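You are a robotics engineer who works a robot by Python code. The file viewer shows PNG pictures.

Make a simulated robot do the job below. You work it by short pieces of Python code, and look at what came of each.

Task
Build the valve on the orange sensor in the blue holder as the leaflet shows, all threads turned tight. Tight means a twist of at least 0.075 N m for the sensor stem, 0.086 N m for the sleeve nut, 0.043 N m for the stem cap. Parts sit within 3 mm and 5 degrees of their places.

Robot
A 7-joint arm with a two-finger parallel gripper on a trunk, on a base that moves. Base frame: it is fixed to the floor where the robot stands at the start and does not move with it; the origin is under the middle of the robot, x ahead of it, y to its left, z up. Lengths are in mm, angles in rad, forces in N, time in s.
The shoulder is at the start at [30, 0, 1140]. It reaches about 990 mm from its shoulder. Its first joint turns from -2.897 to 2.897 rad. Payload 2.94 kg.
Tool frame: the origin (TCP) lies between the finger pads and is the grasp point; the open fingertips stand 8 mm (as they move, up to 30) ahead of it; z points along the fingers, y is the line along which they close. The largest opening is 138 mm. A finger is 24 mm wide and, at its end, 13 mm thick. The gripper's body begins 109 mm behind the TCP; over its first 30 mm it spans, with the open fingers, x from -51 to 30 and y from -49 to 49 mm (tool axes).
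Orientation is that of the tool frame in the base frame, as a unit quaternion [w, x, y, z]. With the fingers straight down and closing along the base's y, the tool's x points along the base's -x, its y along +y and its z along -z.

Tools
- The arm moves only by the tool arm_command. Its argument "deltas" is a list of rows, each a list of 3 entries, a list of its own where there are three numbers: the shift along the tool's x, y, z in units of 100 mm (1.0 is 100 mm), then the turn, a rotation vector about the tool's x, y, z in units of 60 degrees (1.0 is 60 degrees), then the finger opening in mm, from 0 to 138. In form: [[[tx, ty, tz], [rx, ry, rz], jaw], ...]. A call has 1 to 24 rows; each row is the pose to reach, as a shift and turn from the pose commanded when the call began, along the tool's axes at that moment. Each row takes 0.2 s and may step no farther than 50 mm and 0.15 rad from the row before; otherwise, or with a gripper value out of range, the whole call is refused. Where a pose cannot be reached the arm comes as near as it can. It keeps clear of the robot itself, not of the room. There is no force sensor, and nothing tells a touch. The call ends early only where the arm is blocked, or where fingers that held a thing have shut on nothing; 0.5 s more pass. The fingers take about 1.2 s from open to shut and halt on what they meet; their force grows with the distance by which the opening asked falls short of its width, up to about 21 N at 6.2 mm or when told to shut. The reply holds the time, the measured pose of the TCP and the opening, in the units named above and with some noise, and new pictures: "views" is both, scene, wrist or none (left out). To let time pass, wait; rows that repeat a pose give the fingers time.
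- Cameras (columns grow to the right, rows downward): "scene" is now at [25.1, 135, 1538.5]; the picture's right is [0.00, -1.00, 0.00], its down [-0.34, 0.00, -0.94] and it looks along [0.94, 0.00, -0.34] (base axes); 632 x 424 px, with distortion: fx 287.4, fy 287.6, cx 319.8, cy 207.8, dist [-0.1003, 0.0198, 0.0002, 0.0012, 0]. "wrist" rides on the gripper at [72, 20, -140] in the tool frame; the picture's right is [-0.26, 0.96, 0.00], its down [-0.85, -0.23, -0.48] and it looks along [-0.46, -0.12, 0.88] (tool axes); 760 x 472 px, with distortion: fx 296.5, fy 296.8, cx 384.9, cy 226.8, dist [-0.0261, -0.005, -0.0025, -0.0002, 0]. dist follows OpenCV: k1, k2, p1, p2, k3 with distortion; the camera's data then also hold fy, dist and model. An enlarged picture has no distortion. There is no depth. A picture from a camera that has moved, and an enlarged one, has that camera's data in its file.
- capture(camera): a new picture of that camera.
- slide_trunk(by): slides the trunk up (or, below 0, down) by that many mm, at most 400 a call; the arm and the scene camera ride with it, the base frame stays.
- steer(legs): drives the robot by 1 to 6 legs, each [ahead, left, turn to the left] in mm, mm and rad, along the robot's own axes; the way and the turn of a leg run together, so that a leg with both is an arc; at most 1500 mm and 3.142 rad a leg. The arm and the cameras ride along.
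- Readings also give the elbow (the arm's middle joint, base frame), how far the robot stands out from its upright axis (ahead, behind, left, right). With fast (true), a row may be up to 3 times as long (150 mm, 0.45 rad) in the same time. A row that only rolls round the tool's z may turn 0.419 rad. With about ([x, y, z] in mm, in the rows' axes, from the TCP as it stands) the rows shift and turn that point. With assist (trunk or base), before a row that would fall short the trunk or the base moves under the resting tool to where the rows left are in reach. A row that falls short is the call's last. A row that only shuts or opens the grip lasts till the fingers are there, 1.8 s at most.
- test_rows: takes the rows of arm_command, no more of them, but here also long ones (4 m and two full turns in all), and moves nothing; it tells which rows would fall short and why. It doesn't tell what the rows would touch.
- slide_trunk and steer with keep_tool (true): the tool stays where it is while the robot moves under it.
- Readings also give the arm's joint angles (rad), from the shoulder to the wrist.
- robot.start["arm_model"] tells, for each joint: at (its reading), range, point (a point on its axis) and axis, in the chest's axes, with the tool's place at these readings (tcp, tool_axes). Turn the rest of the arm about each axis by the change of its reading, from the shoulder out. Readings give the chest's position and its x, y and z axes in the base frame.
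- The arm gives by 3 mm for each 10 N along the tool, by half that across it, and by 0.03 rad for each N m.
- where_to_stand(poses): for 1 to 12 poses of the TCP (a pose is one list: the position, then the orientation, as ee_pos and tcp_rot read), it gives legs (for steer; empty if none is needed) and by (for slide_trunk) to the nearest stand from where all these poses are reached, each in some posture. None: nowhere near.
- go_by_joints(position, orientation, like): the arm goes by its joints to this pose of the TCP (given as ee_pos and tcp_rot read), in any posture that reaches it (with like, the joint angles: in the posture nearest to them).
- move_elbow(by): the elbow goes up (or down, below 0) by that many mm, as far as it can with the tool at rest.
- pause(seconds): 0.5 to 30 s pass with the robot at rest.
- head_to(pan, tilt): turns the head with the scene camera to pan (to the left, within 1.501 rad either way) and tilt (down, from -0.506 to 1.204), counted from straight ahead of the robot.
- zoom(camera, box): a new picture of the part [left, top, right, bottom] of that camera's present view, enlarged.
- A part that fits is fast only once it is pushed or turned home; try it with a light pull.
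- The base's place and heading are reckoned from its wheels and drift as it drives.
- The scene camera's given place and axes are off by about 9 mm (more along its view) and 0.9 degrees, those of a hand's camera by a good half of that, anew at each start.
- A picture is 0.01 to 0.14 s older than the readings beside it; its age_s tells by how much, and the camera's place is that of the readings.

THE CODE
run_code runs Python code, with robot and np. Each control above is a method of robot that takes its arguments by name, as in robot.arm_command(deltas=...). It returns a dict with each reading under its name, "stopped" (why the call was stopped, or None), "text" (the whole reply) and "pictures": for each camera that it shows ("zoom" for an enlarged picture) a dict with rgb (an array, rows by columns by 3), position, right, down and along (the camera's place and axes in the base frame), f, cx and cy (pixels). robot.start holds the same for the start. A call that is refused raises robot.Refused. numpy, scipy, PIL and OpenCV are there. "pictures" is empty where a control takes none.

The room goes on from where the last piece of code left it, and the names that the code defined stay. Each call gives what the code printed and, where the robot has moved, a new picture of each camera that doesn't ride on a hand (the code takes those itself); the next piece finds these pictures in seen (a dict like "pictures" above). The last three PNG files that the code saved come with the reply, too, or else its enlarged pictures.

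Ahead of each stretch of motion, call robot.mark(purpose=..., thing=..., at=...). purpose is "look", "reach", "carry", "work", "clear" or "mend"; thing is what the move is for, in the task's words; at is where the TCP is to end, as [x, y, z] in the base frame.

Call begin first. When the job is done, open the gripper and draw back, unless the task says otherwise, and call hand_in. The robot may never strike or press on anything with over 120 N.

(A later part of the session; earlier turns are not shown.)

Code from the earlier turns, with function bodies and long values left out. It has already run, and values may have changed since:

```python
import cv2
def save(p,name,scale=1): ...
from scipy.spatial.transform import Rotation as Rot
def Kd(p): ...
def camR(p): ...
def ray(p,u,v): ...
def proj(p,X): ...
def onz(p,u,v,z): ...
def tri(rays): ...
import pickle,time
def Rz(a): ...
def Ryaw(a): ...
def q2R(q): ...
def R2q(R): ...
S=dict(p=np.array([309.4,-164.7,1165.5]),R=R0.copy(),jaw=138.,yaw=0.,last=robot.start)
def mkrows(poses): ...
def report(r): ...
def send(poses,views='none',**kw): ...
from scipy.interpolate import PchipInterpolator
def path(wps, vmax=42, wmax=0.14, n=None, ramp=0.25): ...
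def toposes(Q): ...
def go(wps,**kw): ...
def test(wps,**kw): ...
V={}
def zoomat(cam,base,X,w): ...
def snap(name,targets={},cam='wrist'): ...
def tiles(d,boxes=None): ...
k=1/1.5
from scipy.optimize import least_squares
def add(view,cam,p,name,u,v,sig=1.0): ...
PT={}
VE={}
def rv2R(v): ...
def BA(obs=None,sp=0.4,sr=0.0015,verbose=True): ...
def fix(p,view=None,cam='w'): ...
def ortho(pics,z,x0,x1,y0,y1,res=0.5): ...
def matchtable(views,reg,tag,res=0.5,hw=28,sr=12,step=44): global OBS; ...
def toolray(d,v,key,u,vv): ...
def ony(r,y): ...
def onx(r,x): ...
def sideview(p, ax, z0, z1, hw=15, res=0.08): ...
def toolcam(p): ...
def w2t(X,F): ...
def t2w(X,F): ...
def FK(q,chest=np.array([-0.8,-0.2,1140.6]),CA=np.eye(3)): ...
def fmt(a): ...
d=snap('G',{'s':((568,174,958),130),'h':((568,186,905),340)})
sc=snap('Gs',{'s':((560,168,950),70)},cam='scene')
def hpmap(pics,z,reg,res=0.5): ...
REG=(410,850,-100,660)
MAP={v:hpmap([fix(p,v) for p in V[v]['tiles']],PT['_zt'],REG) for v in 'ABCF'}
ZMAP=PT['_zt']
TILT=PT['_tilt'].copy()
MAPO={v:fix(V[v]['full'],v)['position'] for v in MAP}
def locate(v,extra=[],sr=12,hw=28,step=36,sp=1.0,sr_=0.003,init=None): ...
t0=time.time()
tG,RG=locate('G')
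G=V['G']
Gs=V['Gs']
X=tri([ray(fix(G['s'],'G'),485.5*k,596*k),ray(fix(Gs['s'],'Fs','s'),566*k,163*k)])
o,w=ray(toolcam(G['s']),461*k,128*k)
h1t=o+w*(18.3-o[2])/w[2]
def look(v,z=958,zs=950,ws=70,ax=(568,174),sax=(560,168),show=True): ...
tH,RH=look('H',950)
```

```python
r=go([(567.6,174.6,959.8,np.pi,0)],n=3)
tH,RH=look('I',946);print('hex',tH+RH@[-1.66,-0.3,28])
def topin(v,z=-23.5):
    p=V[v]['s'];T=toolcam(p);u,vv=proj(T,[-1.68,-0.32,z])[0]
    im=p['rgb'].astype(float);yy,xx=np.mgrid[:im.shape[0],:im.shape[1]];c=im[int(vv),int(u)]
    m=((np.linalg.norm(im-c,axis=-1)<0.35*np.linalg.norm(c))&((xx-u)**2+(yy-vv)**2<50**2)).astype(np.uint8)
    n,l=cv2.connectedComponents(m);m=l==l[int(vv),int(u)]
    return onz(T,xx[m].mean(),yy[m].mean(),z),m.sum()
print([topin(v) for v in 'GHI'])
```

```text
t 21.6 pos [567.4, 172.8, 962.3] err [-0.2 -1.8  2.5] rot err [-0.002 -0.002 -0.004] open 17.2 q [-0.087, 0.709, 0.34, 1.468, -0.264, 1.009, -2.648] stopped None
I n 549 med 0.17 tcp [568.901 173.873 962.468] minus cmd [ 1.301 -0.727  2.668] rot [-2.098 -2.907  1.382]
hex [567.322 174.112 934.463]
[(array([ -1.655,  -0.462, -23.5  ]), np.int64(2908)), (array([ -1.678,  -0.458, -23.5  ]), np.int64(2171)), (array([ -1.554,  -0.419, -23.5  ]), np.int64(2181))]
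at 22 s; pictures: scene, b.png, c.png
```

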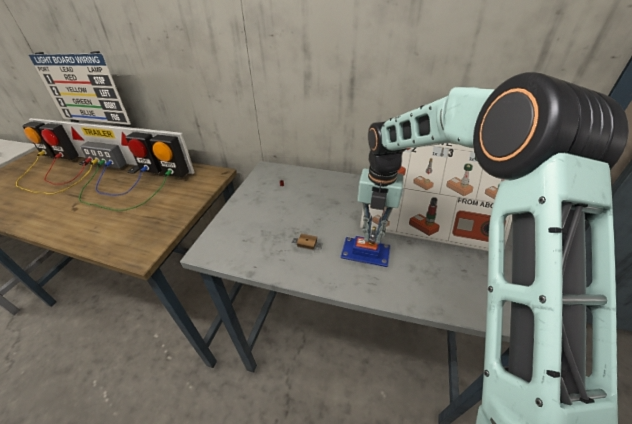

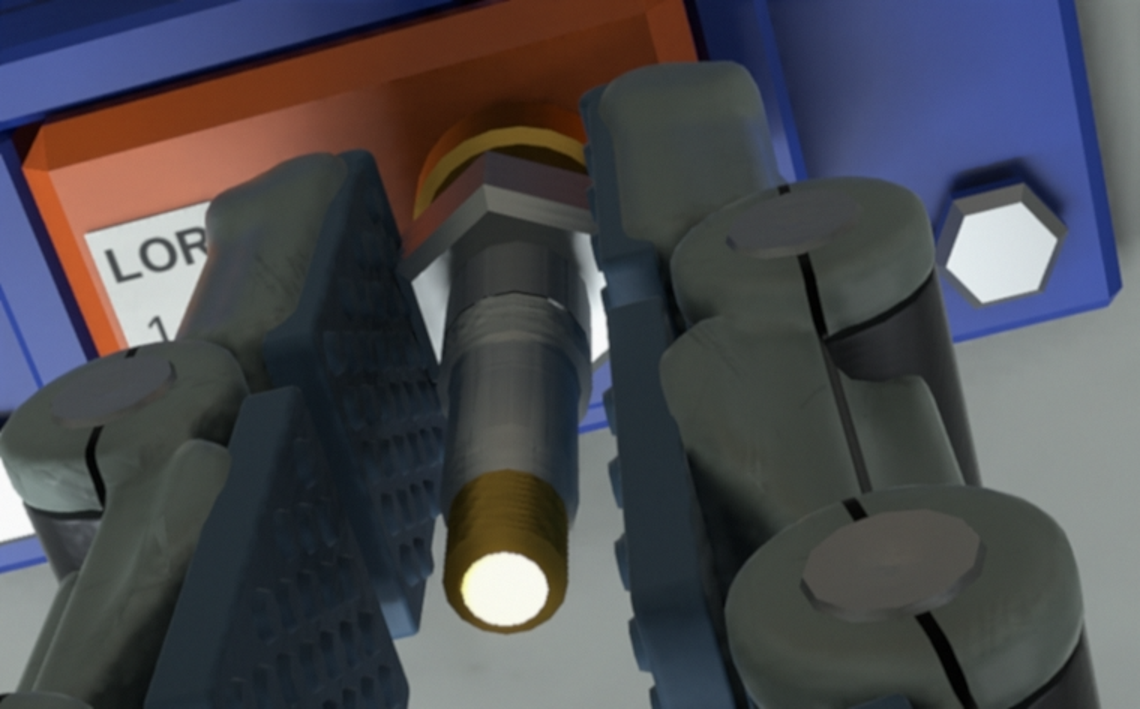

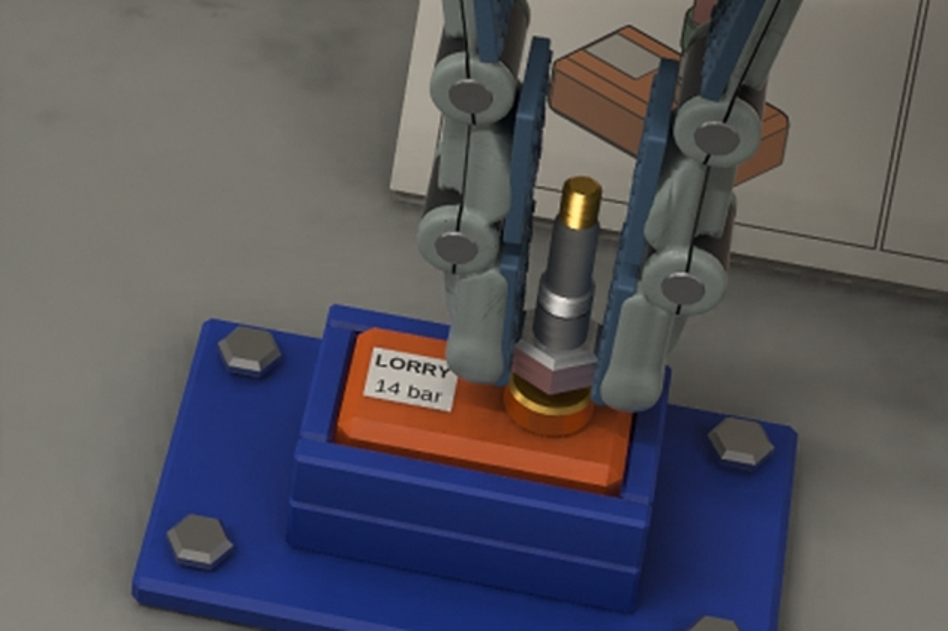

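```python
robot.mark(purpose='work',thing='sensor stem',at=[566.7,174.6,959])
def turn(yaw1,z1,c,off=(0,0),jaw=0,step=0.36,ease=True):
    y0=S['yaw'];z0=S['p'][2];N=int(np.ceil(abs(yaw1-y0)/step))+(1 if ease else 0)
    w=np.ones(N)
    if ease and N>2: w[0]=w[-1]=0.5
    s=np.cumsum(w)/w.sum();o=np.array([*off,0.])
    c0=(S['p']+S['R']@o)[:2];ps=[]
    for t in s:
        R=Ryaw(y0+(yaw1-y0)*t);ps.append((np.r_[c0+(np.array(c)-c0)*t,z0+(z1-z0)*t]-R@o,R,jaw))
    return ps
def doturn(yaw1,*a,**kw):
    r=send(turn(yaw1,*a,**kw));S['yaw']=yaw1;return r
try:
    r=doturn(0,959.6,(566.7,174.7),(-0.9,0))
    tH,RH=look('J',946);print('hex',tH+RH@[-1.66,-0.3,28],topin('J'))
except robot.Refused as e: print('refused',e)
```

```text
t 24.0 pos [565.8, 173.5, 962.9] err [-0.  -1.2  3.3] rot err [ 0.    -0.002  0.002] open 17.2 q [-0.56, 0.712, -0.372, 1.475, 0.284, 1.009, 0.119] stopped None
J n 448 med 0.17 tcp [566.171 174.902 961.96 ] minus cmd [0.371 0.202 2.36 ] rot [-2.268  3.715 20.305]
hex [567.734 174.571 933.955] (array([ -1.007,  -0.48 , -23.5  ]), np.int64(3114))
at 24 s; pictures: scene, b.png, c.png
```

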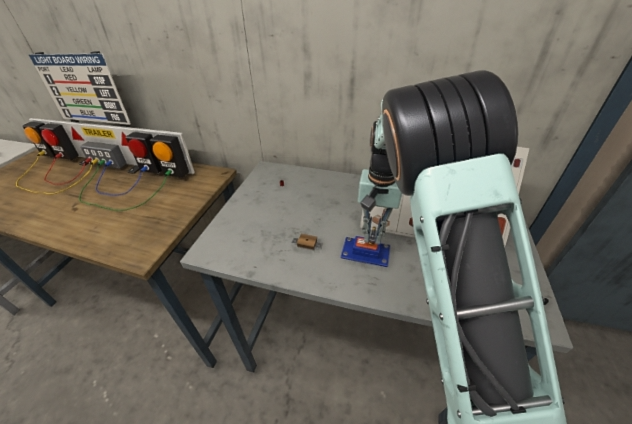

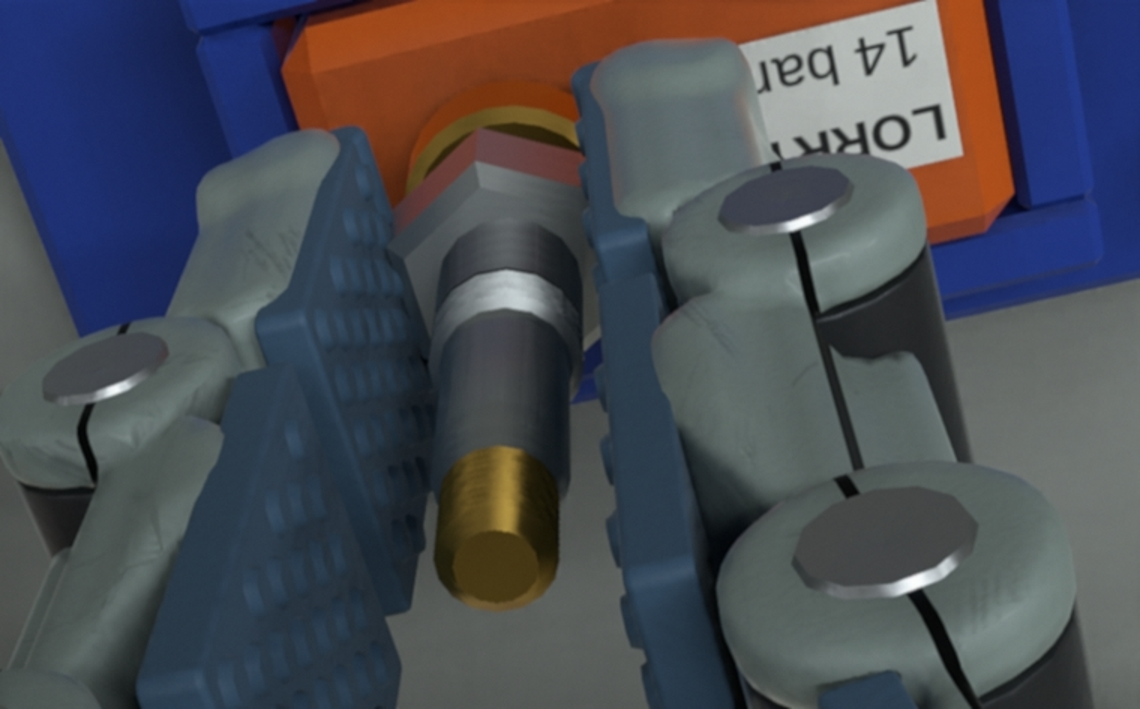

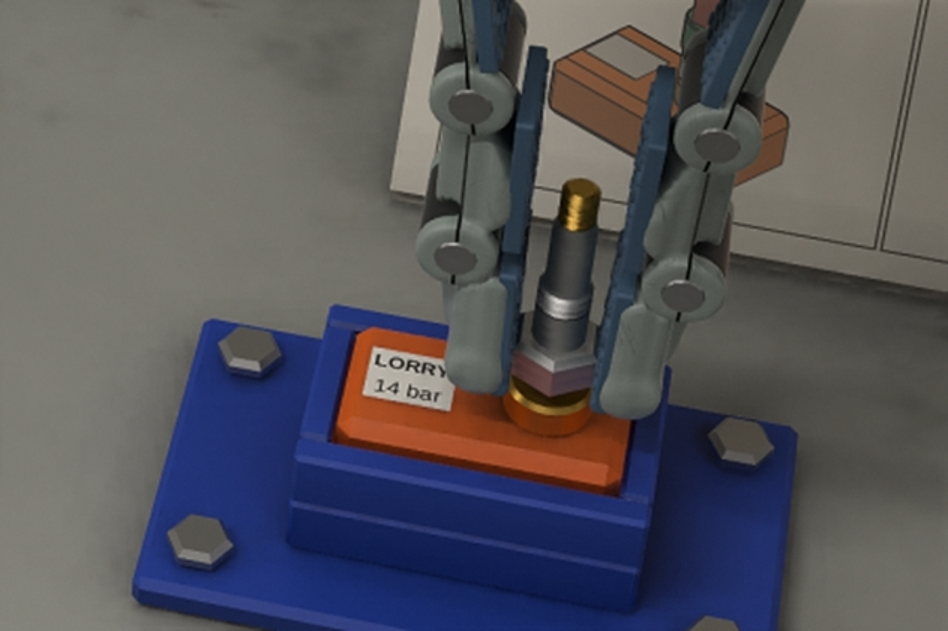

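```python
print(S['last']['text'])
print(robot.test_rows(deltas=mkrows(turn(-np.pi,959.6,(566.7,174.7),(-0.9,0))))['text'])
r=doturn(-np.radians(150),959.6,(566.7,174.7),(-0.9,0))
tH,RH=look('K',946);print('hex',tH+RH@[-1.66,-0.3,28],topin('K'));print(r['text'])
```

```text
time_s: 24.0
ee_pos: [565.8, 173.5, 962.9]
tcp_rot: [0.001, -0.001, 1.0, 0.0]
opening: 17.2
joint angles: [-0.56, 0.712, -0.372, 1.475, 0.284, 1.009, 0.119]
elbow: [254.4, 127.7, 1393.8]
joints allow a turn about the tool's z of: [3.316, -3.84]
trunk travel left (down, up): [-360.0, 93.0]
robot x, y, heading: [4.0, 1.1, 0.005]
stands out: [617.0, 283.0, 283.0, 283.0]
chest position: [-1.3, -0.4, 1140.8]
chest axes: [[1.0, 0.0, 0.0006], [0.0, 1.0, 0.0002], [-0.0006, -0.0002, 1.0]]
head pan, tilt: [0.25, 0.702]
every row is in reach
t 26.1 pos [568.3, 175.0, 961.7] err [ 0.821 -0.15   2.1  ] rot err [ 0.001 -0.002  0.002] open 17.2 q [-0.873, 0.883, -0.911, 1.47, 0.733, 1.15, 2.452] stopped None
K n 244 med 0.2 tcp [568.86  175.045 961.584] minus cmd [ 1.381 -0.105  1.984] rot [ 3.113  0.405 23.496]
hex [567.274 174.524 933.583] (array([ -1.539,  -0.467, -23.5  ]), np.int64(2195))
time_s: 26.1
ee_pos: [568.3, 175.0, 961.7]
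tcp_rot: [0.0, 0.966, 0.26, 0.001]
opening: 17.2
joint angles: [-0.873, 0.883, -0.911, 1.47, 0.733, 1.15, 2.452]
elbow: [237.2, 205.0, 1354.8]
joints allow a turn about the tool's z of: [0.698, -6.283]
trunk travel left (down, up): [-360.0, 93.0]
robot x, y, heading: [4.0, 1.1, 0.005]
stands out: [661.0, 283.0, 283.0, 283.0]
chest position: [-1.3, -0.3, 1140.4]
chest axes: [[1.0, 0.0, 0.0006], [0.0, 1.0, 0.0001], [-0.0006, -0.0001, 1.0]]
head pan, tilt: [0.25, 0.702]
at 26 s; pictures: scene, b.png, c.png
```

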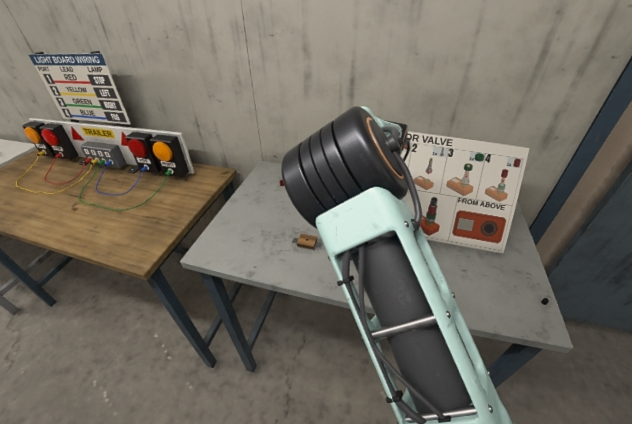

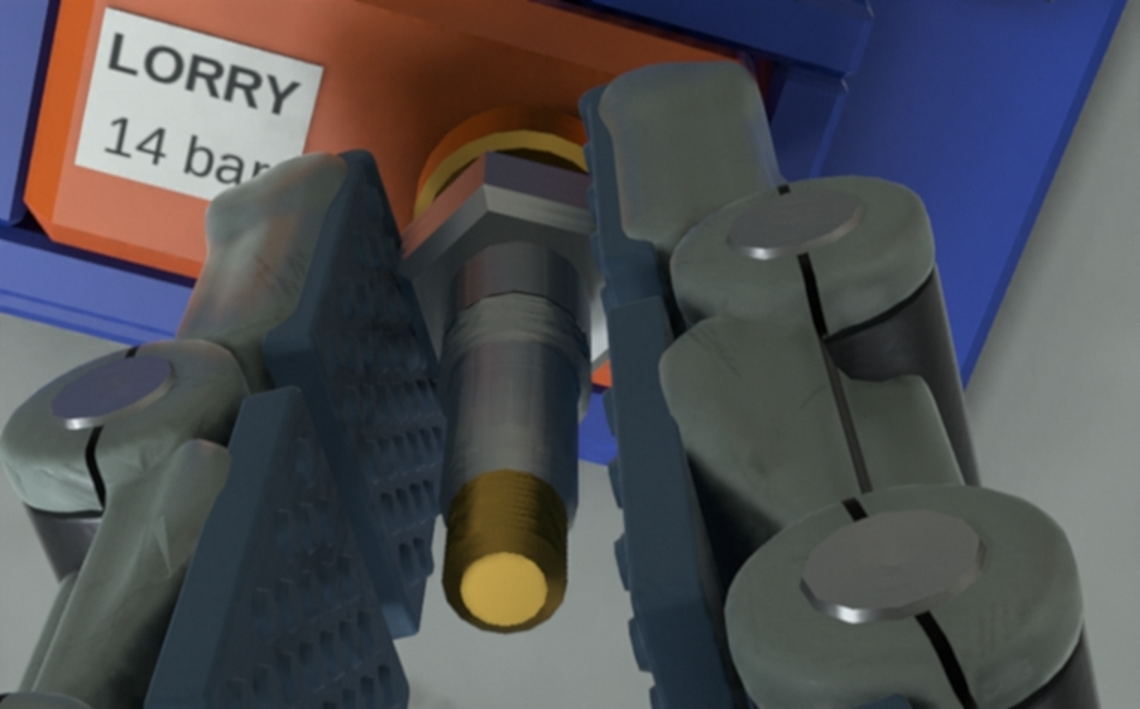

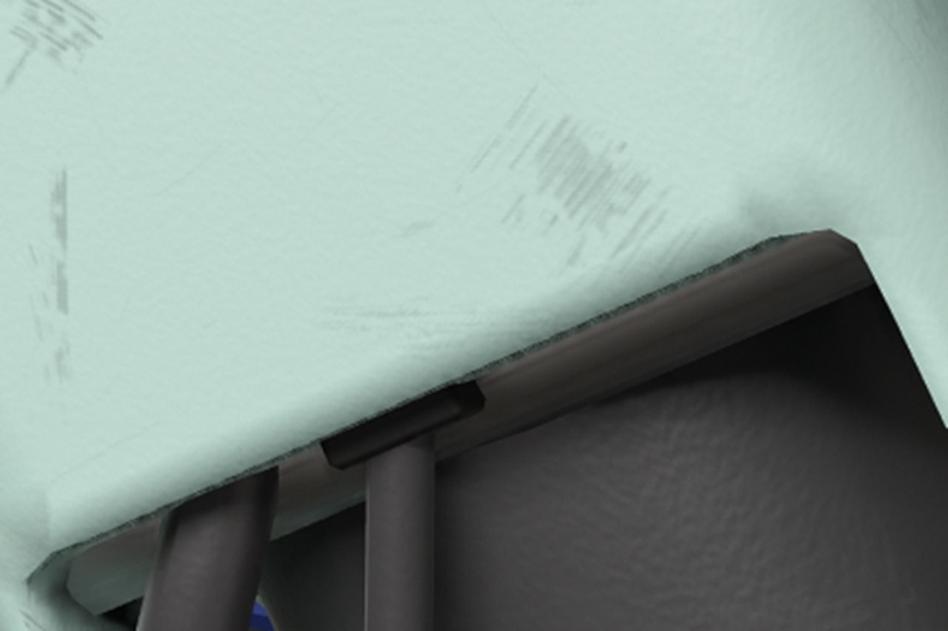

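```python
CS=(566.5,174.7)
def seq(items):
    # items: ('turn',yaw,z,c,jaw[,off]) or ('jaw',j) or ('to',xyz)
    keep={k_:(v.copy() if hasattr(v,'copy') else v) for k_,v in S.items()};ps=[]
    for it in items:
        if it[0]=='turn':
            ps+=turn(it[1],it[2],it[3],it[5] if len(it)>5 else (0,0),jaw=it[4],step=0.40);S['yaw']=it[1]
        elif it[0]=='jaw': ps.append((S['p'].copy(),S['R'].copy(),it[1]))
        elif it[0]=='to': ps.append((np.array(it[1],float),S['R'].copy(),S['jaw']))
        S['p'],S['R'],S['jaw']=ps[-1]
    y=S['yaw'];S.update(keep);r=send(ps);S['yaw']=y;return r
r=seq([('turn',-np.pi,961.0,(566.7,174.7),0,(-0.9,0)),('jaw',30),('turn',np.pi,961.3,CS,30),('jaw',0)])
if not r['stopped'] and 16<r['opening']<18.3:
    d=snap('L0',{'s':((568,174,946),150)});save(d['s'],'a.png',1.5)
    sc=snap('L0s',{'s':((560,168,950),70)},cam='scene')
    r=seq([('turn',-np.pi,959.8,CS,0)])
    tH,RH=look('L',946);save(sc['s'],'c.png',1.5)
```

```text
t 31.5 pos [567.9, 175.0, 961.6] err [1.4 0.3 0.3] rot err [-0.004 -0.006  0.002] open 17.2 q [-0.089, 0.705, 0.342, 1.475, -0.265, 1.004, -2.646] stopped None
t 35.3 pos [566.5, 174.4, 959.4] err [ 0.  -0.3 -0.4] rot err [ 0.004 -0.006 -0.004] open 17.2 q [-0.927, 0.935, -1.019, 1.482, 0.834, 1.192, 2.92] stopped None
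L n 510 med 0.18 tcp [567.536 174.47  960.196] minus cmd [ 1.036 -0.23   0.396] rot [ 3.284 -6.472 19.054]
at 35 s; pictures: scene, a.png, b.png, c.png
```

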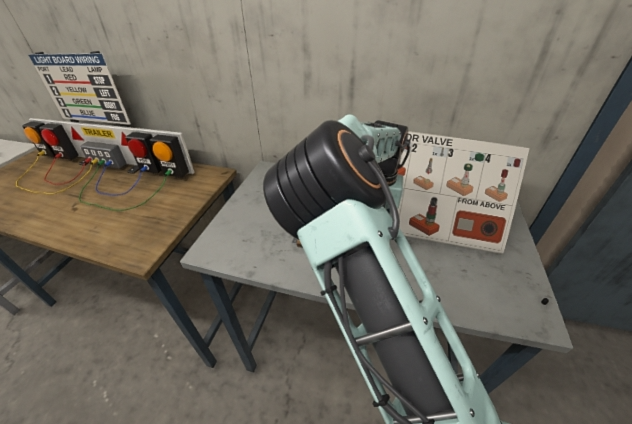

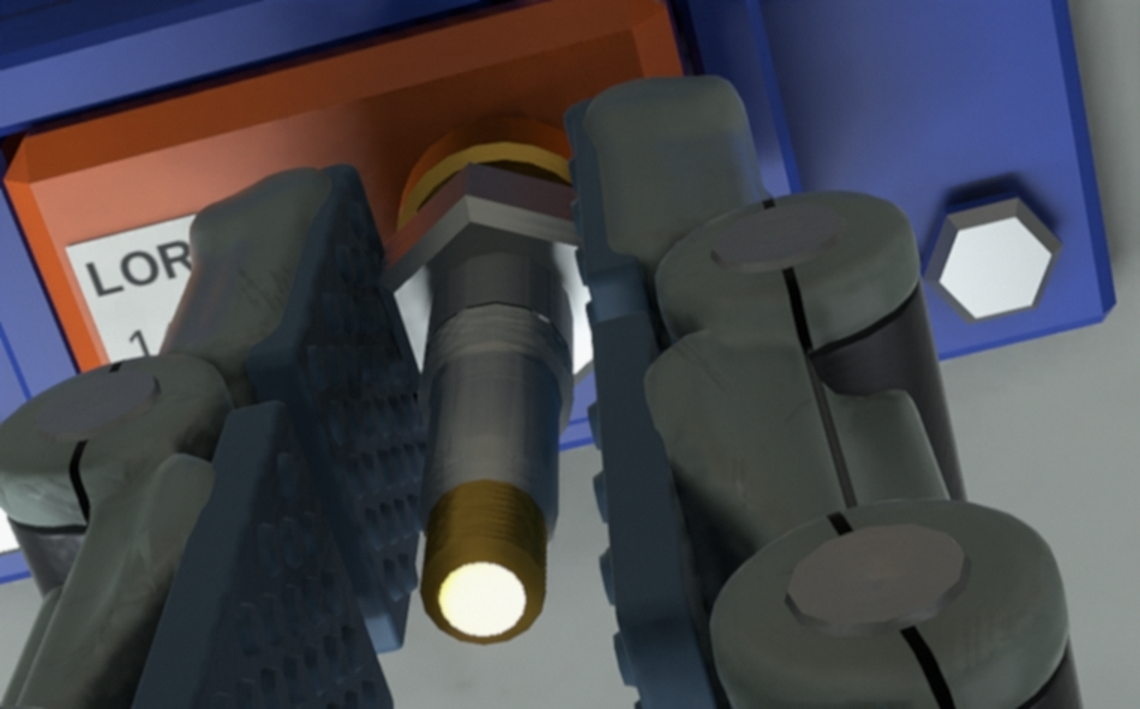

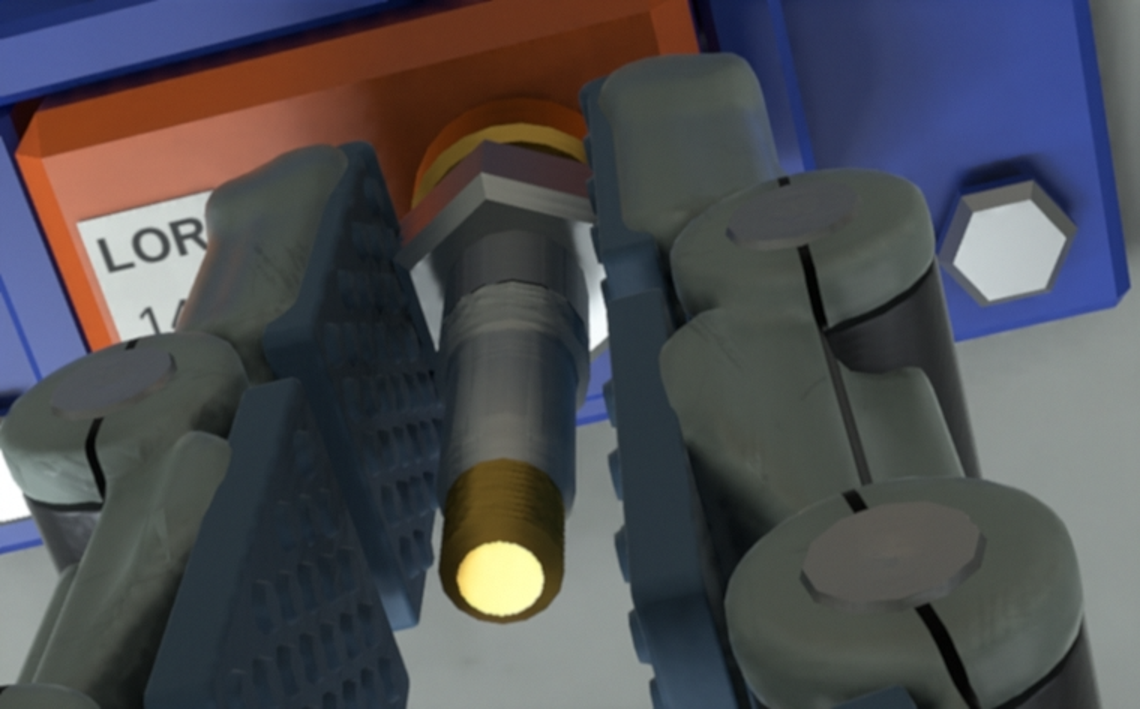

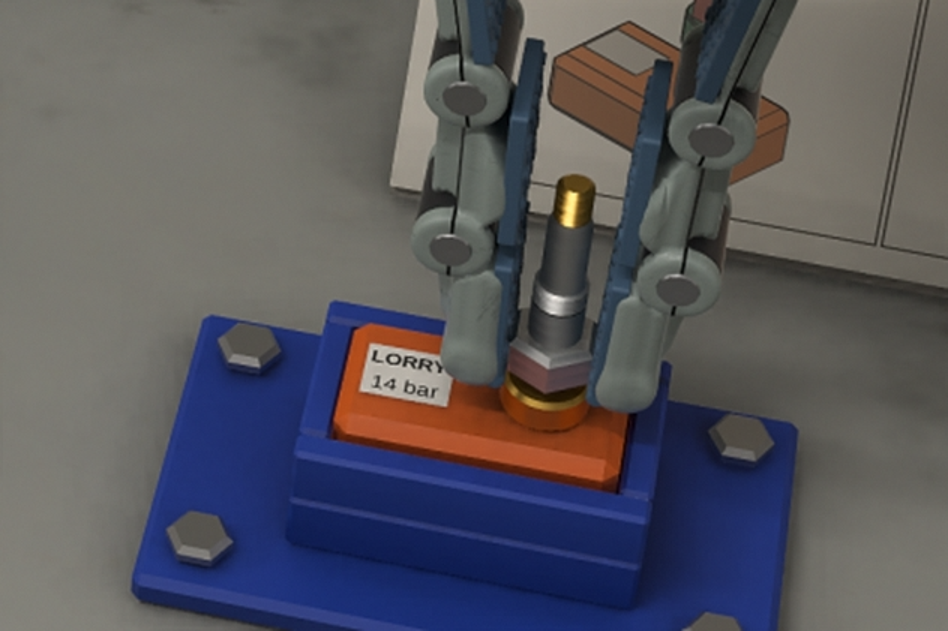

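```python
r=seq([('jaw',30),('turn',np.pi,960.3,CS,30),('jaw',0)])
if not r['stopped'] and 16<r['opening']<18.3:
    d=snap('M0',{'s':((568,174,946),150)});save(d['s'],'a.png',1.5)
    sc=snap('M0s',{'s':((560,168,950),70)},cam='scene')
    r=seq([('turn',-np.pi,959.0,CS,0)])
    tH,RH=look('M',946);save(sc['s'],'c.png',1.5)
```

```text
t 40.2 pos [566.0, 174.5, 959.2] err [-0.5 -0.2 -1.1] rot err [-0.002 -0.004 -0.002] open 17.2 q [-0.084, 0.705, 0.347, 1.482, -0.269, 0.998, -2.639] stopped None
t 44.0 pos [565.9, 174.3, 958.3] err [-0.6 -0.4 -0.7] rot err [ 0.002 -0.002 -0.   ] open 17.2 q [-0.929, 0.946, -1.028, 1.478, 0.843, 1.197, 2.913] stopped None
M n 512 med 0.17 tcp [567.847 174.441 959.012] minus cmd [ 1.347 -0.259  0.012] rot [ 2.826 -3.192 12.719]
at 44 s; pictures: scene, a.png, b.png, c.png
```

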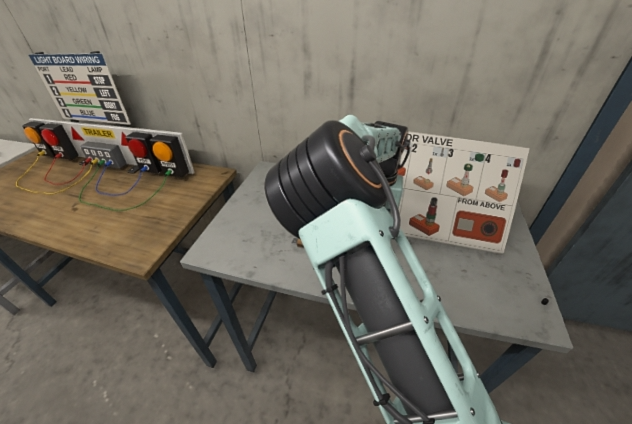

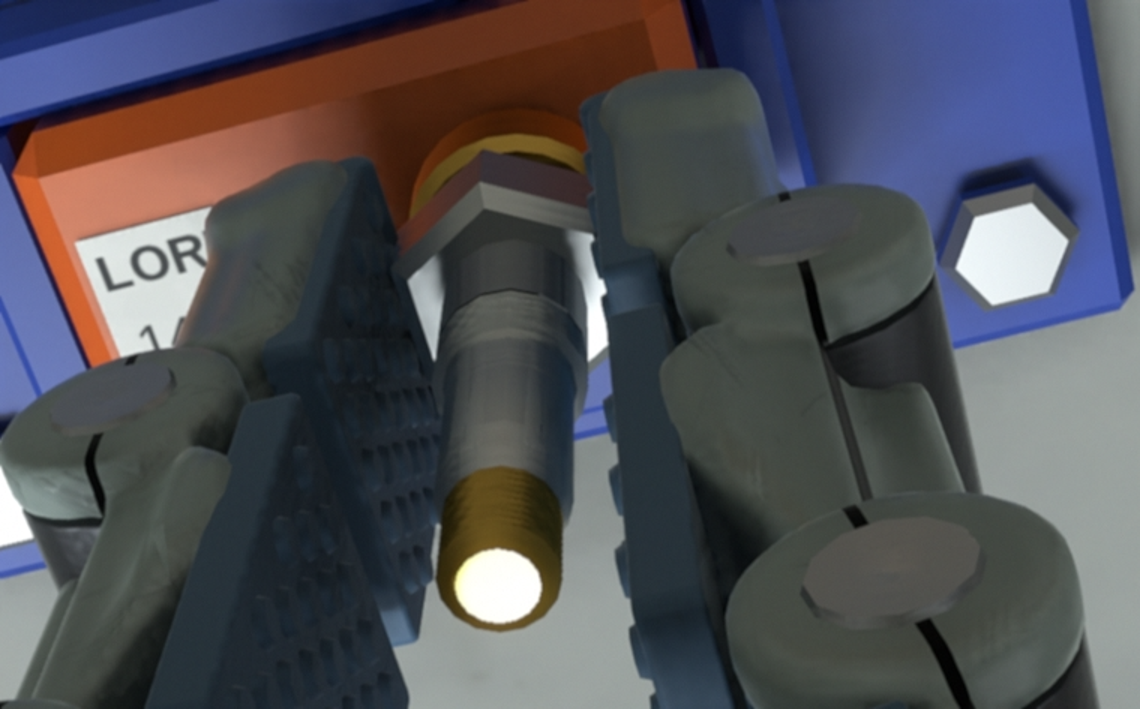

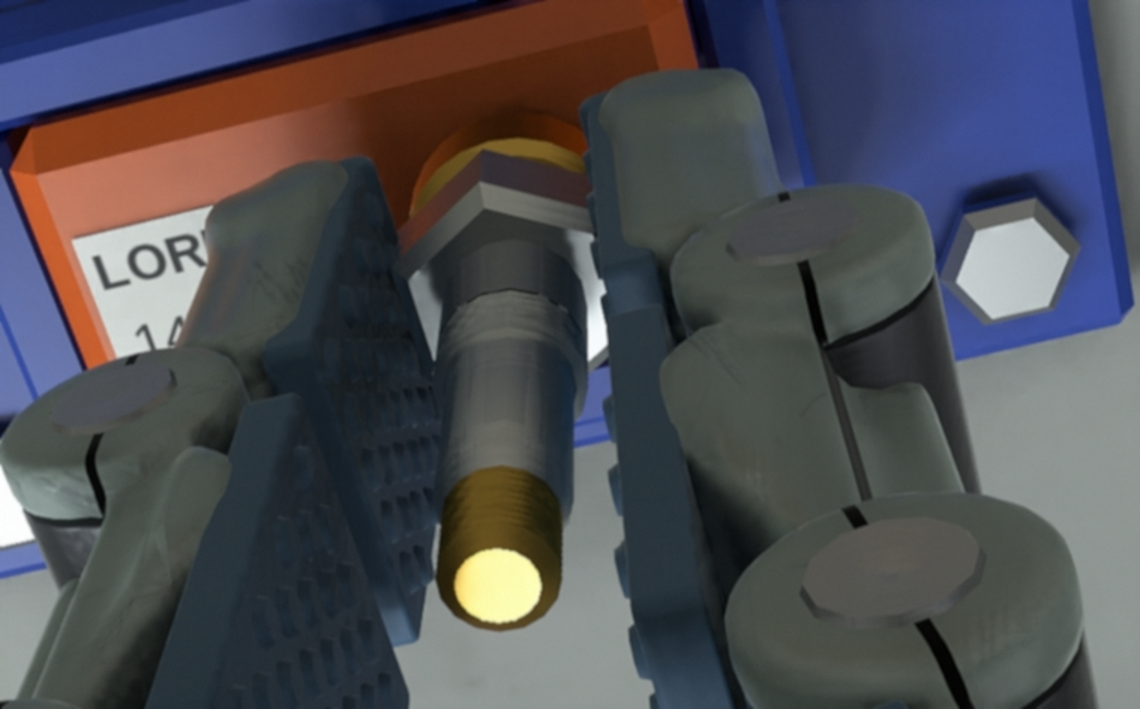

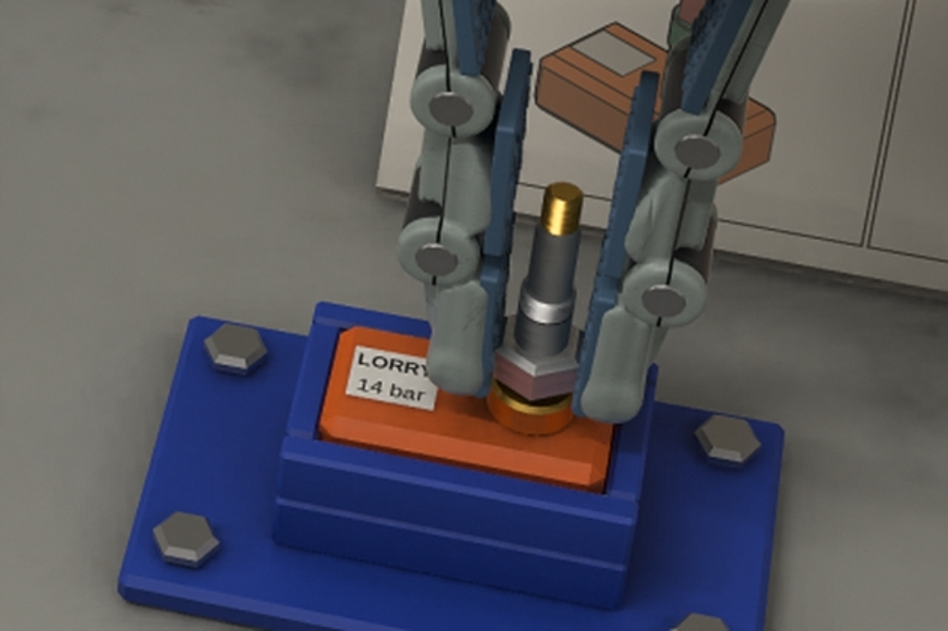

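```python
r=seq([('jaw',30),('turn',np.pi,959.6,CS,30),('jaw',0)])
if not r['stopped'] and 16<r['opening']<18.3:
    o0=r['opening']
    d=snap('N0',{'s':((568,174,946),150)});save(d['s'],'a.png',1.5)
    sc=snap('N0s',{'s':((560,168,950),70)},cam='scene')
    for deg in (30,-60,-140,-180):
        r=seq([('turn',np.radians(deg),959.4-(180-deg)/360,CS,0)])
        if r['stopped'] or abs(r['opening']-o0)>0.4: break
    tH,RH=look('N',946);save(sc['s'],'c.png',1.5)
```

```text
t 49.1 pos [566.4, 174.0, 958.8] err [-0.1 -0.7 -0.8] rot err [-0.002 -0.004  0.002] open 17.2 q [-0.094, 0.705, 0.332, 1.478, -0.258, 0.997, -2.651] stopped None
t 51.1 pos [565.8, 174.0, 958.4] err [-0.7   -0.7   -0.583] rot err [-0.003  0.003 -0.006] open 17.2 q [-0.476, 0.703, -0.246, 1.466, 0.188, 1.0, -0.335] stopped None
t 52.4 pos [566.6, 174.5, 958.8] err [ 0.1   -0.2    0.067] rot err [ 0.001 -0.003 -0.003] open 17.2 q [-0.702, 0.764, -0.595, 1.477, 0.466, 1.042, 1.047] stopped None
t 53.8 pos [567.0, 174.5, 958.8] err [ 0.5   -0.2    0.289] rot err [-0.001  0.002 -0.002] open 17.2 q [-0.86, 0.874, -0.887, 1.47, 0.714, 1.141, 2.293] stopped None
t 54.7 pos [567.1, 174.4, 959.3] err [ 0.6 -0.3  0.9] rot err [ 0.004 -0.004  0.004] open 17.2 q [-0.925, 0.941, -1.021, 1.478, 0.838, 1.194, 2.911] stopped None
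N n 507 med 0.16 tcp [567.948 174.052 958.662] minus cmd [ 1.448 -0.648  0.262] rot [ 3.874 -5.172 17.344]
at 55 s; pictures: scene, a.png, b.png, c.png
```

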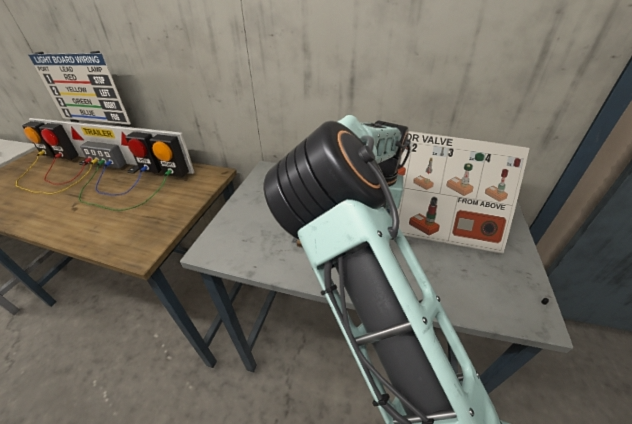

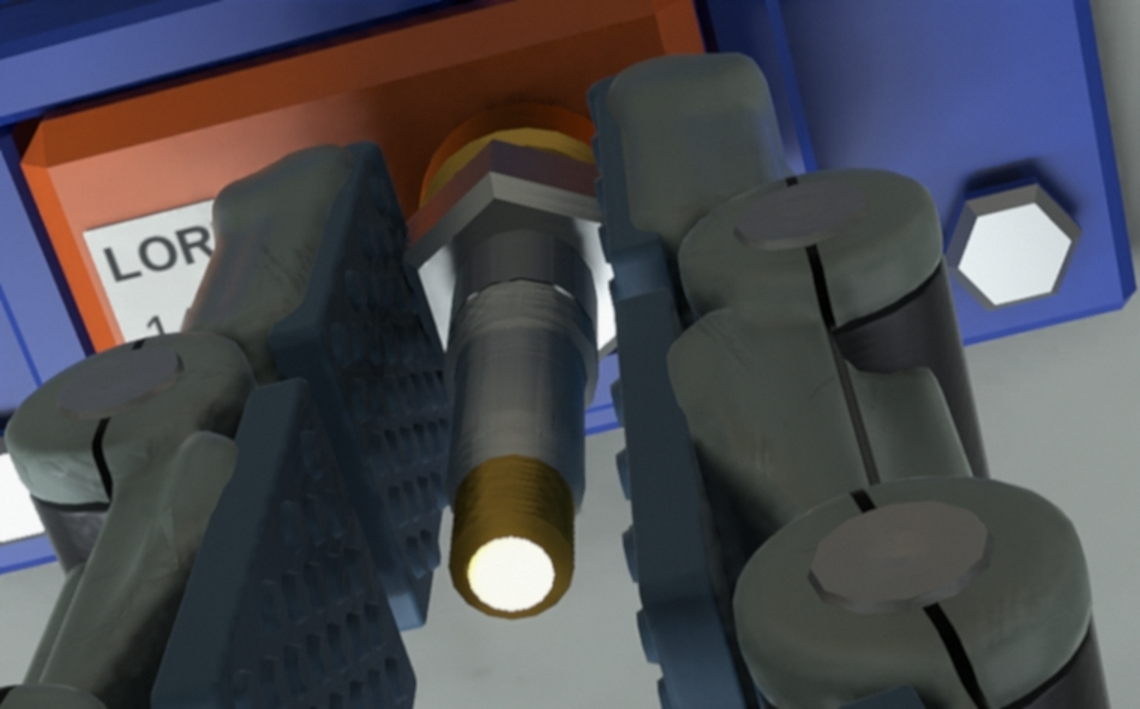

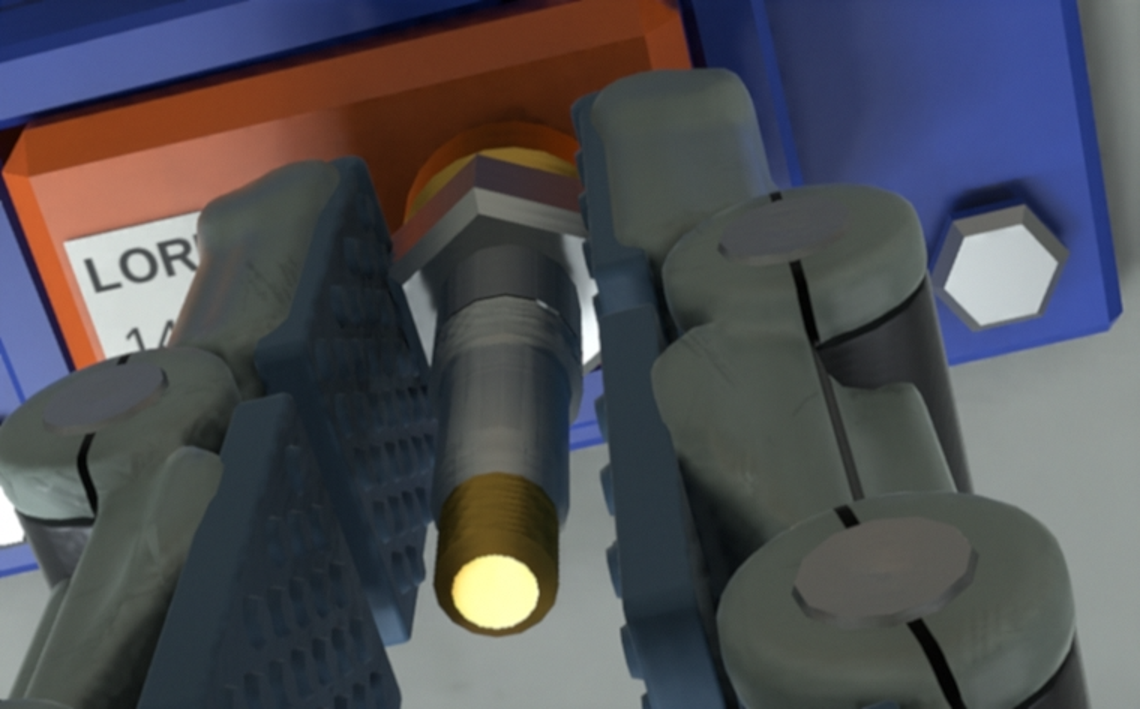

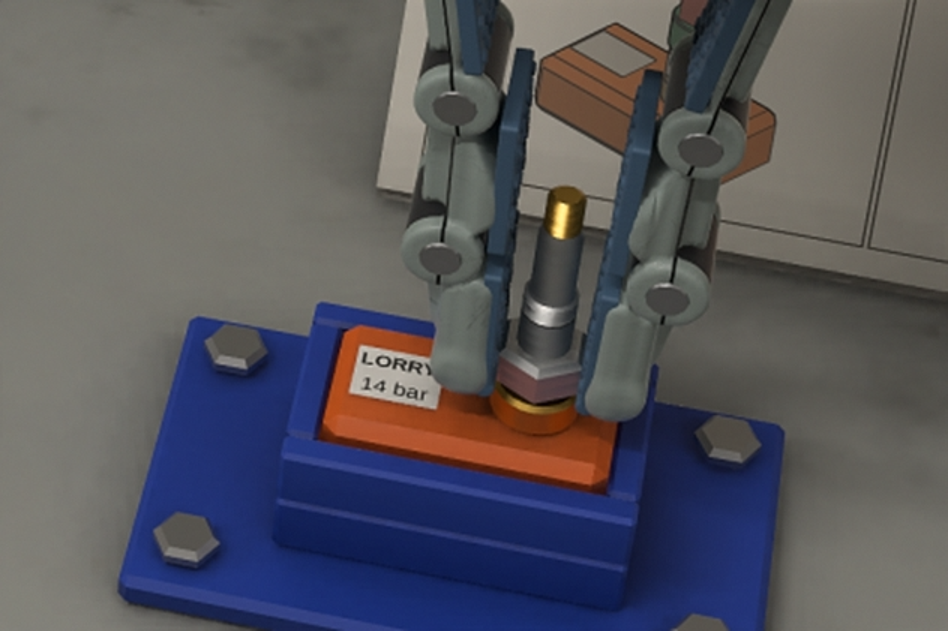

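```python
r=seq([('jaw',30),('turn',np.radians(60),958.9,CS,30),('jaw',0)])
if not r['stopped'] and 16<r['opening']<18.3:
    o0=r['opening']
    d=snap('O0',{'s':((568,174,946),150)});save(d['s'],'a.png',1.5)
    for deg in (25,-15,-60,-105,-150):
        r=seq([('turn',np.radians(deg),958.8-(60-deg)/360,CS,0)])
        if r['stopped'] or abs(r['opening']-o0)>0.4: break
    tH,RH=look('O',946)
```

```text
t 58.4 pos [566.4, 174.7, 958.5] err [-0.1  0.  -0.4] rot err [-0.002 -0.001 -0.004] open 17.2 q [-0.4, 0.689, -0.126, 1.475, 0.094, 0.984, -0.794] stopped None
t 59.4 pos [566.6, 174.3, 958.4] err [ 0.1   -0.4   -0.303] rot err [ 0.     0.    -0.003] open 19.7 q [-0.501, 0.7, -0.279, 1.48, 0.213, 0.99, -0.267] stopped None
O n 519 med 0.18 tcp [566.385 174.905 958.814] minus cmd [-0.115  0.205  0.111] rot [-1.908  0.404 14.024]
at 59 s; pictures: scene, a.png, b.png, c.png
```

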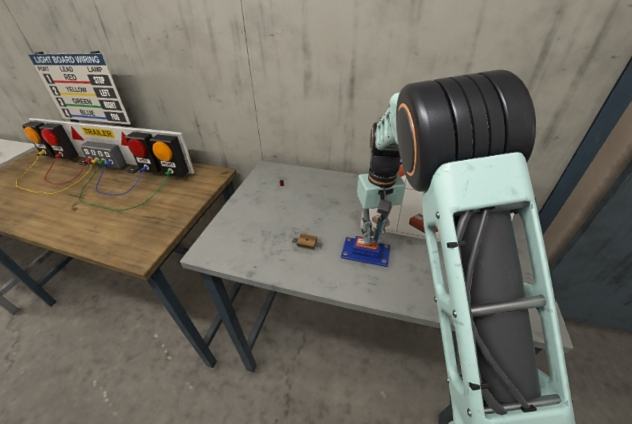

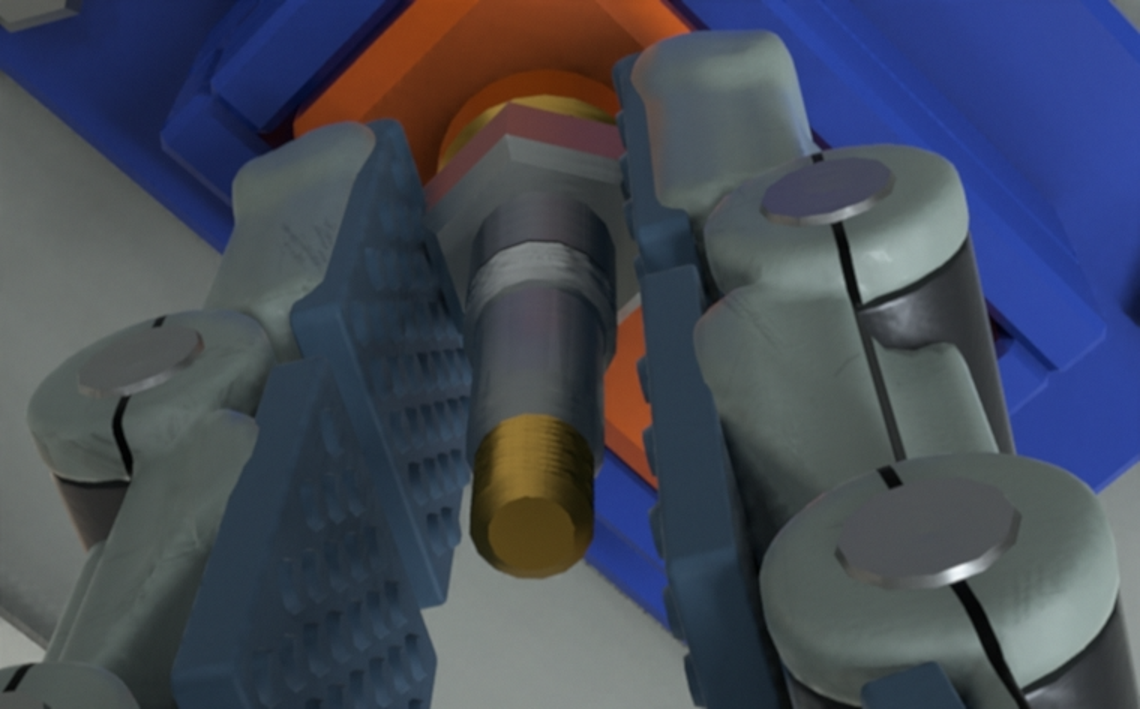

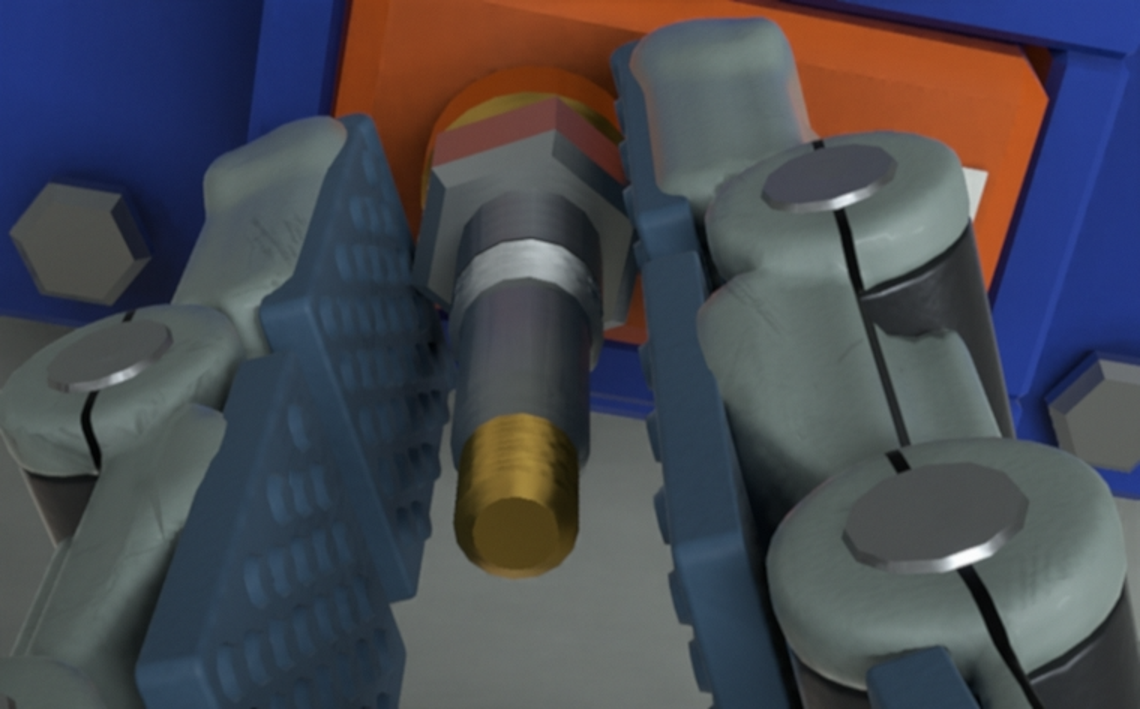

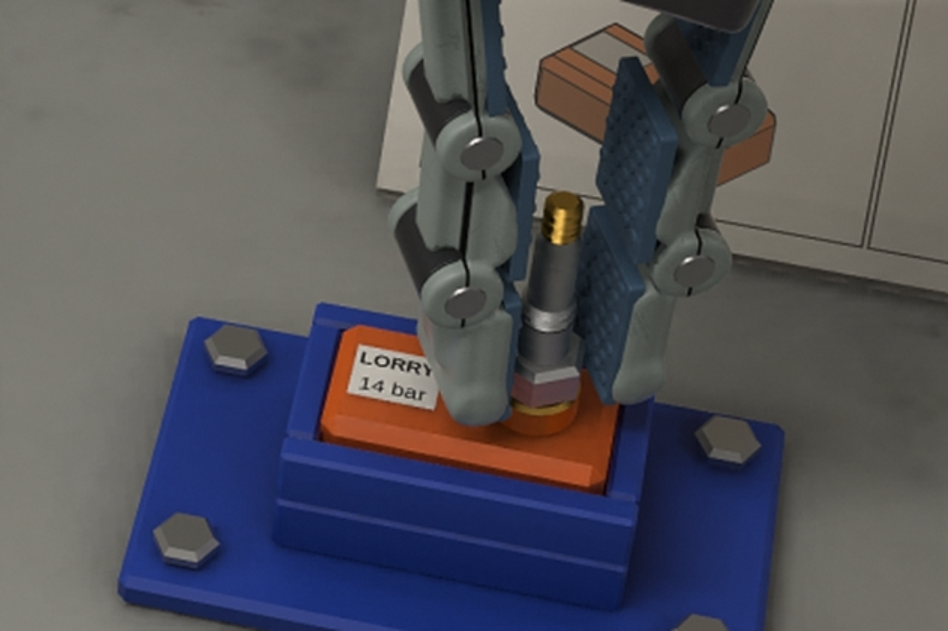

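```python
from scipy.optimize import differential_evolution
Tf=toolcam(V['C']['full'])
mask=np.ones((472,760),np.uint8)
cv2.fillPoly(mask,[(np.array([[50,708],[250,660],[380,420],[480,285],[640,250],[725,350],[830,595],[1000,585],[1130,708]])/1.5).astype(np.int32)],0)
mask[:12]=0;mask[:,:12]=0;mask[:,-12:]=0;mask[-12:]=0
gx,gy=np.meshgrid(np.arange(780,950,20),np.arange(-280,230,20));GP=np.c_[gx.ravel(),gy.ravel(),np.full(gx.size,888)]
L0=np.array([658,0,888.]);Ld=np.array([154,0,260.]);Ll=np.linalg.norm(Ld);Ld/=Ll;Ln=np.array([-Ld[2],0,Ld[0]])
def dleaf(X):
    a=np.clip((X-L0)@Ld,0,Ll);y=np.clip(X[:,1],-205,218);return np.linalg.norm(X-(L0+a[:,None]*Ld+y[:,None]*[0,1,0]),axis=1)
body=np.array([[x,y,z] for x in(-12,12) for y in(-38,38) for z in(28,-40)]+[[x,y,z] for x in(-51,40) for y in(-50,50) for z in(-109,-180,-300)]+[[100,0,-140],[100,45,-140]],float)
def vis(p,R):
    c=p+R@Tf['position'];Xt=(GP-p)@R;Xc=(Xt-Tf['position'])@camR(Tf);uv=Xc[:,:2]/Xc[:,2:]*296.5+[385,227]
    ok=(Xc[:,2]>0)&(uv[:,0]>0)&(uv[:,0]<759)&(uv[:,1]>0)&(uv[:,1]<471);ok[ok]=mask[uv[ok,1].astype(int),uv[ok,0].astype(int)]>0
    t=((L0-c)@Ln)/((GP-c)@Ln);H=c+t[:,None]*(GP-c);a=(H-L0)@Ld
    return (ok&~((t>0)&(t<1)&(a<Ll)&(H[:,1]<220)&(H[:,1]>-205))).mean()
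def cost(x,v=False):
    p=x[:3];R=rv2R([x[4],x[5],0])@Ryaw(x[3]);Bd=p+body@R.T;w=p-272*R[:,2]
    reach=np.linalg.norm(w-[30,0,1140]);cl=min(dleaf(Bd).min(),Bd[:,2].min()-910,950-Bd[:,0].max())
    if v: print(vis(p,R),reach,cl,p+R@Tf['position'])
    return -vis(p,R)+max(0,reach-690)*.02+max(0,65-cl)*.02+0.03*abs(x[3]-0.4)+0.1*np.hypot(x[4],x[5])+1e-4*np.linalg.norm(p-S['p'])
for seed in (0,1):
    s=differential_evolution(cost,[(500,900),(-100,500),(930,1400),(-2.8,2.8),(-1,1),(-1.2,0.5)],seed=seed,maxiter=120,polish=False);print(s.x,s.fun);cost(s.x,True)
```

```text
[ 823.42   309.857 1008.193   -0.503   -0.38    -1.027] -0.8339205824982155
1.0 689.9712451949259 69.81276734135815 [ 691.581  392.943 1015.555]
[ 830.252  314.942 1010.499   -0.626   -0.282   -1.022] -0.8328677626397485
1.0 685.1505170067062 65.41003122430527 [ 699.235  397.311 1030.225]
at 59 s; pictures: none, as the robot has not moved
```

```python
S['tilt']=np.zeros(2)
def path2(wps,vmax=42,wmax=0.135,n=None):
    # wps: (x,y,z,yaw,jaw,tx,ty)
    W=np.array([list(S['p'])+[S['yaw'],S['jaw'],*S['tilt']]]+[list(w)+[0,0]*(len(w)==5) for w in wps],float)
    met=lambda Q:np.maximum(np.maximum(np.linalg.norm(np.diff(Q[:,:3],axis=0),axis=1)/vmax,np.linalg.norm(np.diff(Q[:,[3,5,6]],axis=0),axis=1)/wmax),1e-7)
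    s=np.r_[0,np.cumsum(np.maximum(met(W),1e-3))];f=PchipInterpolator(s,W)
    ss=np.linspace(0,s[-1],400);L=np.r_[0,np.cumsum(met(f(ss)))]
    N=n or max(2,int(np.ceil(L[-1]+1)));w=np.ones(N)
    if N>2: w[0]=w[-1]=0.5
    return f(np.interp(np.cumsum(w)/w.sum()*L[-1],L,ss))
def toposes2(Q): return [(q[:3],rv2R([q[5],q[6],0])@Ryaw(q[3]),q[4]) for q in Q]
def go2(wps,pre=[],**kw):
    if pre: S['jaw']=pre[-1][2]
    Q=path2(wps,**kw);ps=list(pre)+toposes2(Q)
    for i in range(0,len(ps),24):
        r=send(ps[i:i+24]);q=Q[min(i+24,len(ps))-1-len(pre)];S['yaw']=q[3];S['tilt']=q[5:7]
        if r['stopped']: break
    return r
def test2(wps,**kw):
    Q=path2(wps,**kw);ps=toposes2(Q)
    print('leaflet clearance',[int(dleaf(p+body@R.T).min()) for p,R,j in ps])
    ps=[ps[i] for i in np.unique(np.linspace(0,len(Q)-1,min(24,len(Q))).astype(int))]
    t=robot.test_rows(deltas=mkrows(ps))['text'];print(t);return 'every row' in t
y=S['yaw']
wps=[(566.5,174.7,1015,y,34),(566.5,180,1035,y,34),(640,320,1060,0,36,-0.1,-0.45),(825,315,1012,-0.55,36,-0.33,-1.02)]
if test2(wps):
    robot.mark(purpose='clear',thing='sensor stem',at=[566.5,174.7,1015])
    send([(S['p'],S['R'],34)])
    robot.mark(purpose='look',thing='the green ring',at=[825,315,1012])
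    r=go2(wps)
    d=snap('Q');tiles(d);save(d['full'],'a.png',1.5)
```

```text
leaflet clearance [88, 109, 117, 111, 105, 103, 101, 89, 74, 61, 57, 68, 70, 76]
every row is in reach
t 59.9 pos [566.6, 174.4, 958.4] err [ 0.1   -0.3   -0.303] rot err [ 0.     0.    -0.003] open 33.4 q [-0.501, 0.7, -0.279, 1.48, 0.213, 0.99, -0.267] stopped None
t 63.2 pos [823.1, 317.1, 1011.7] err [-1.9  2.1 -0.3] rot err [ 0.001  0.005 -0.006] open 36.5 q [-0.899, 1.372, -1.0, 0.714, 0.01, 0.651, 1.447] stopped None
at 63 s; pictures: scene, a.png
```

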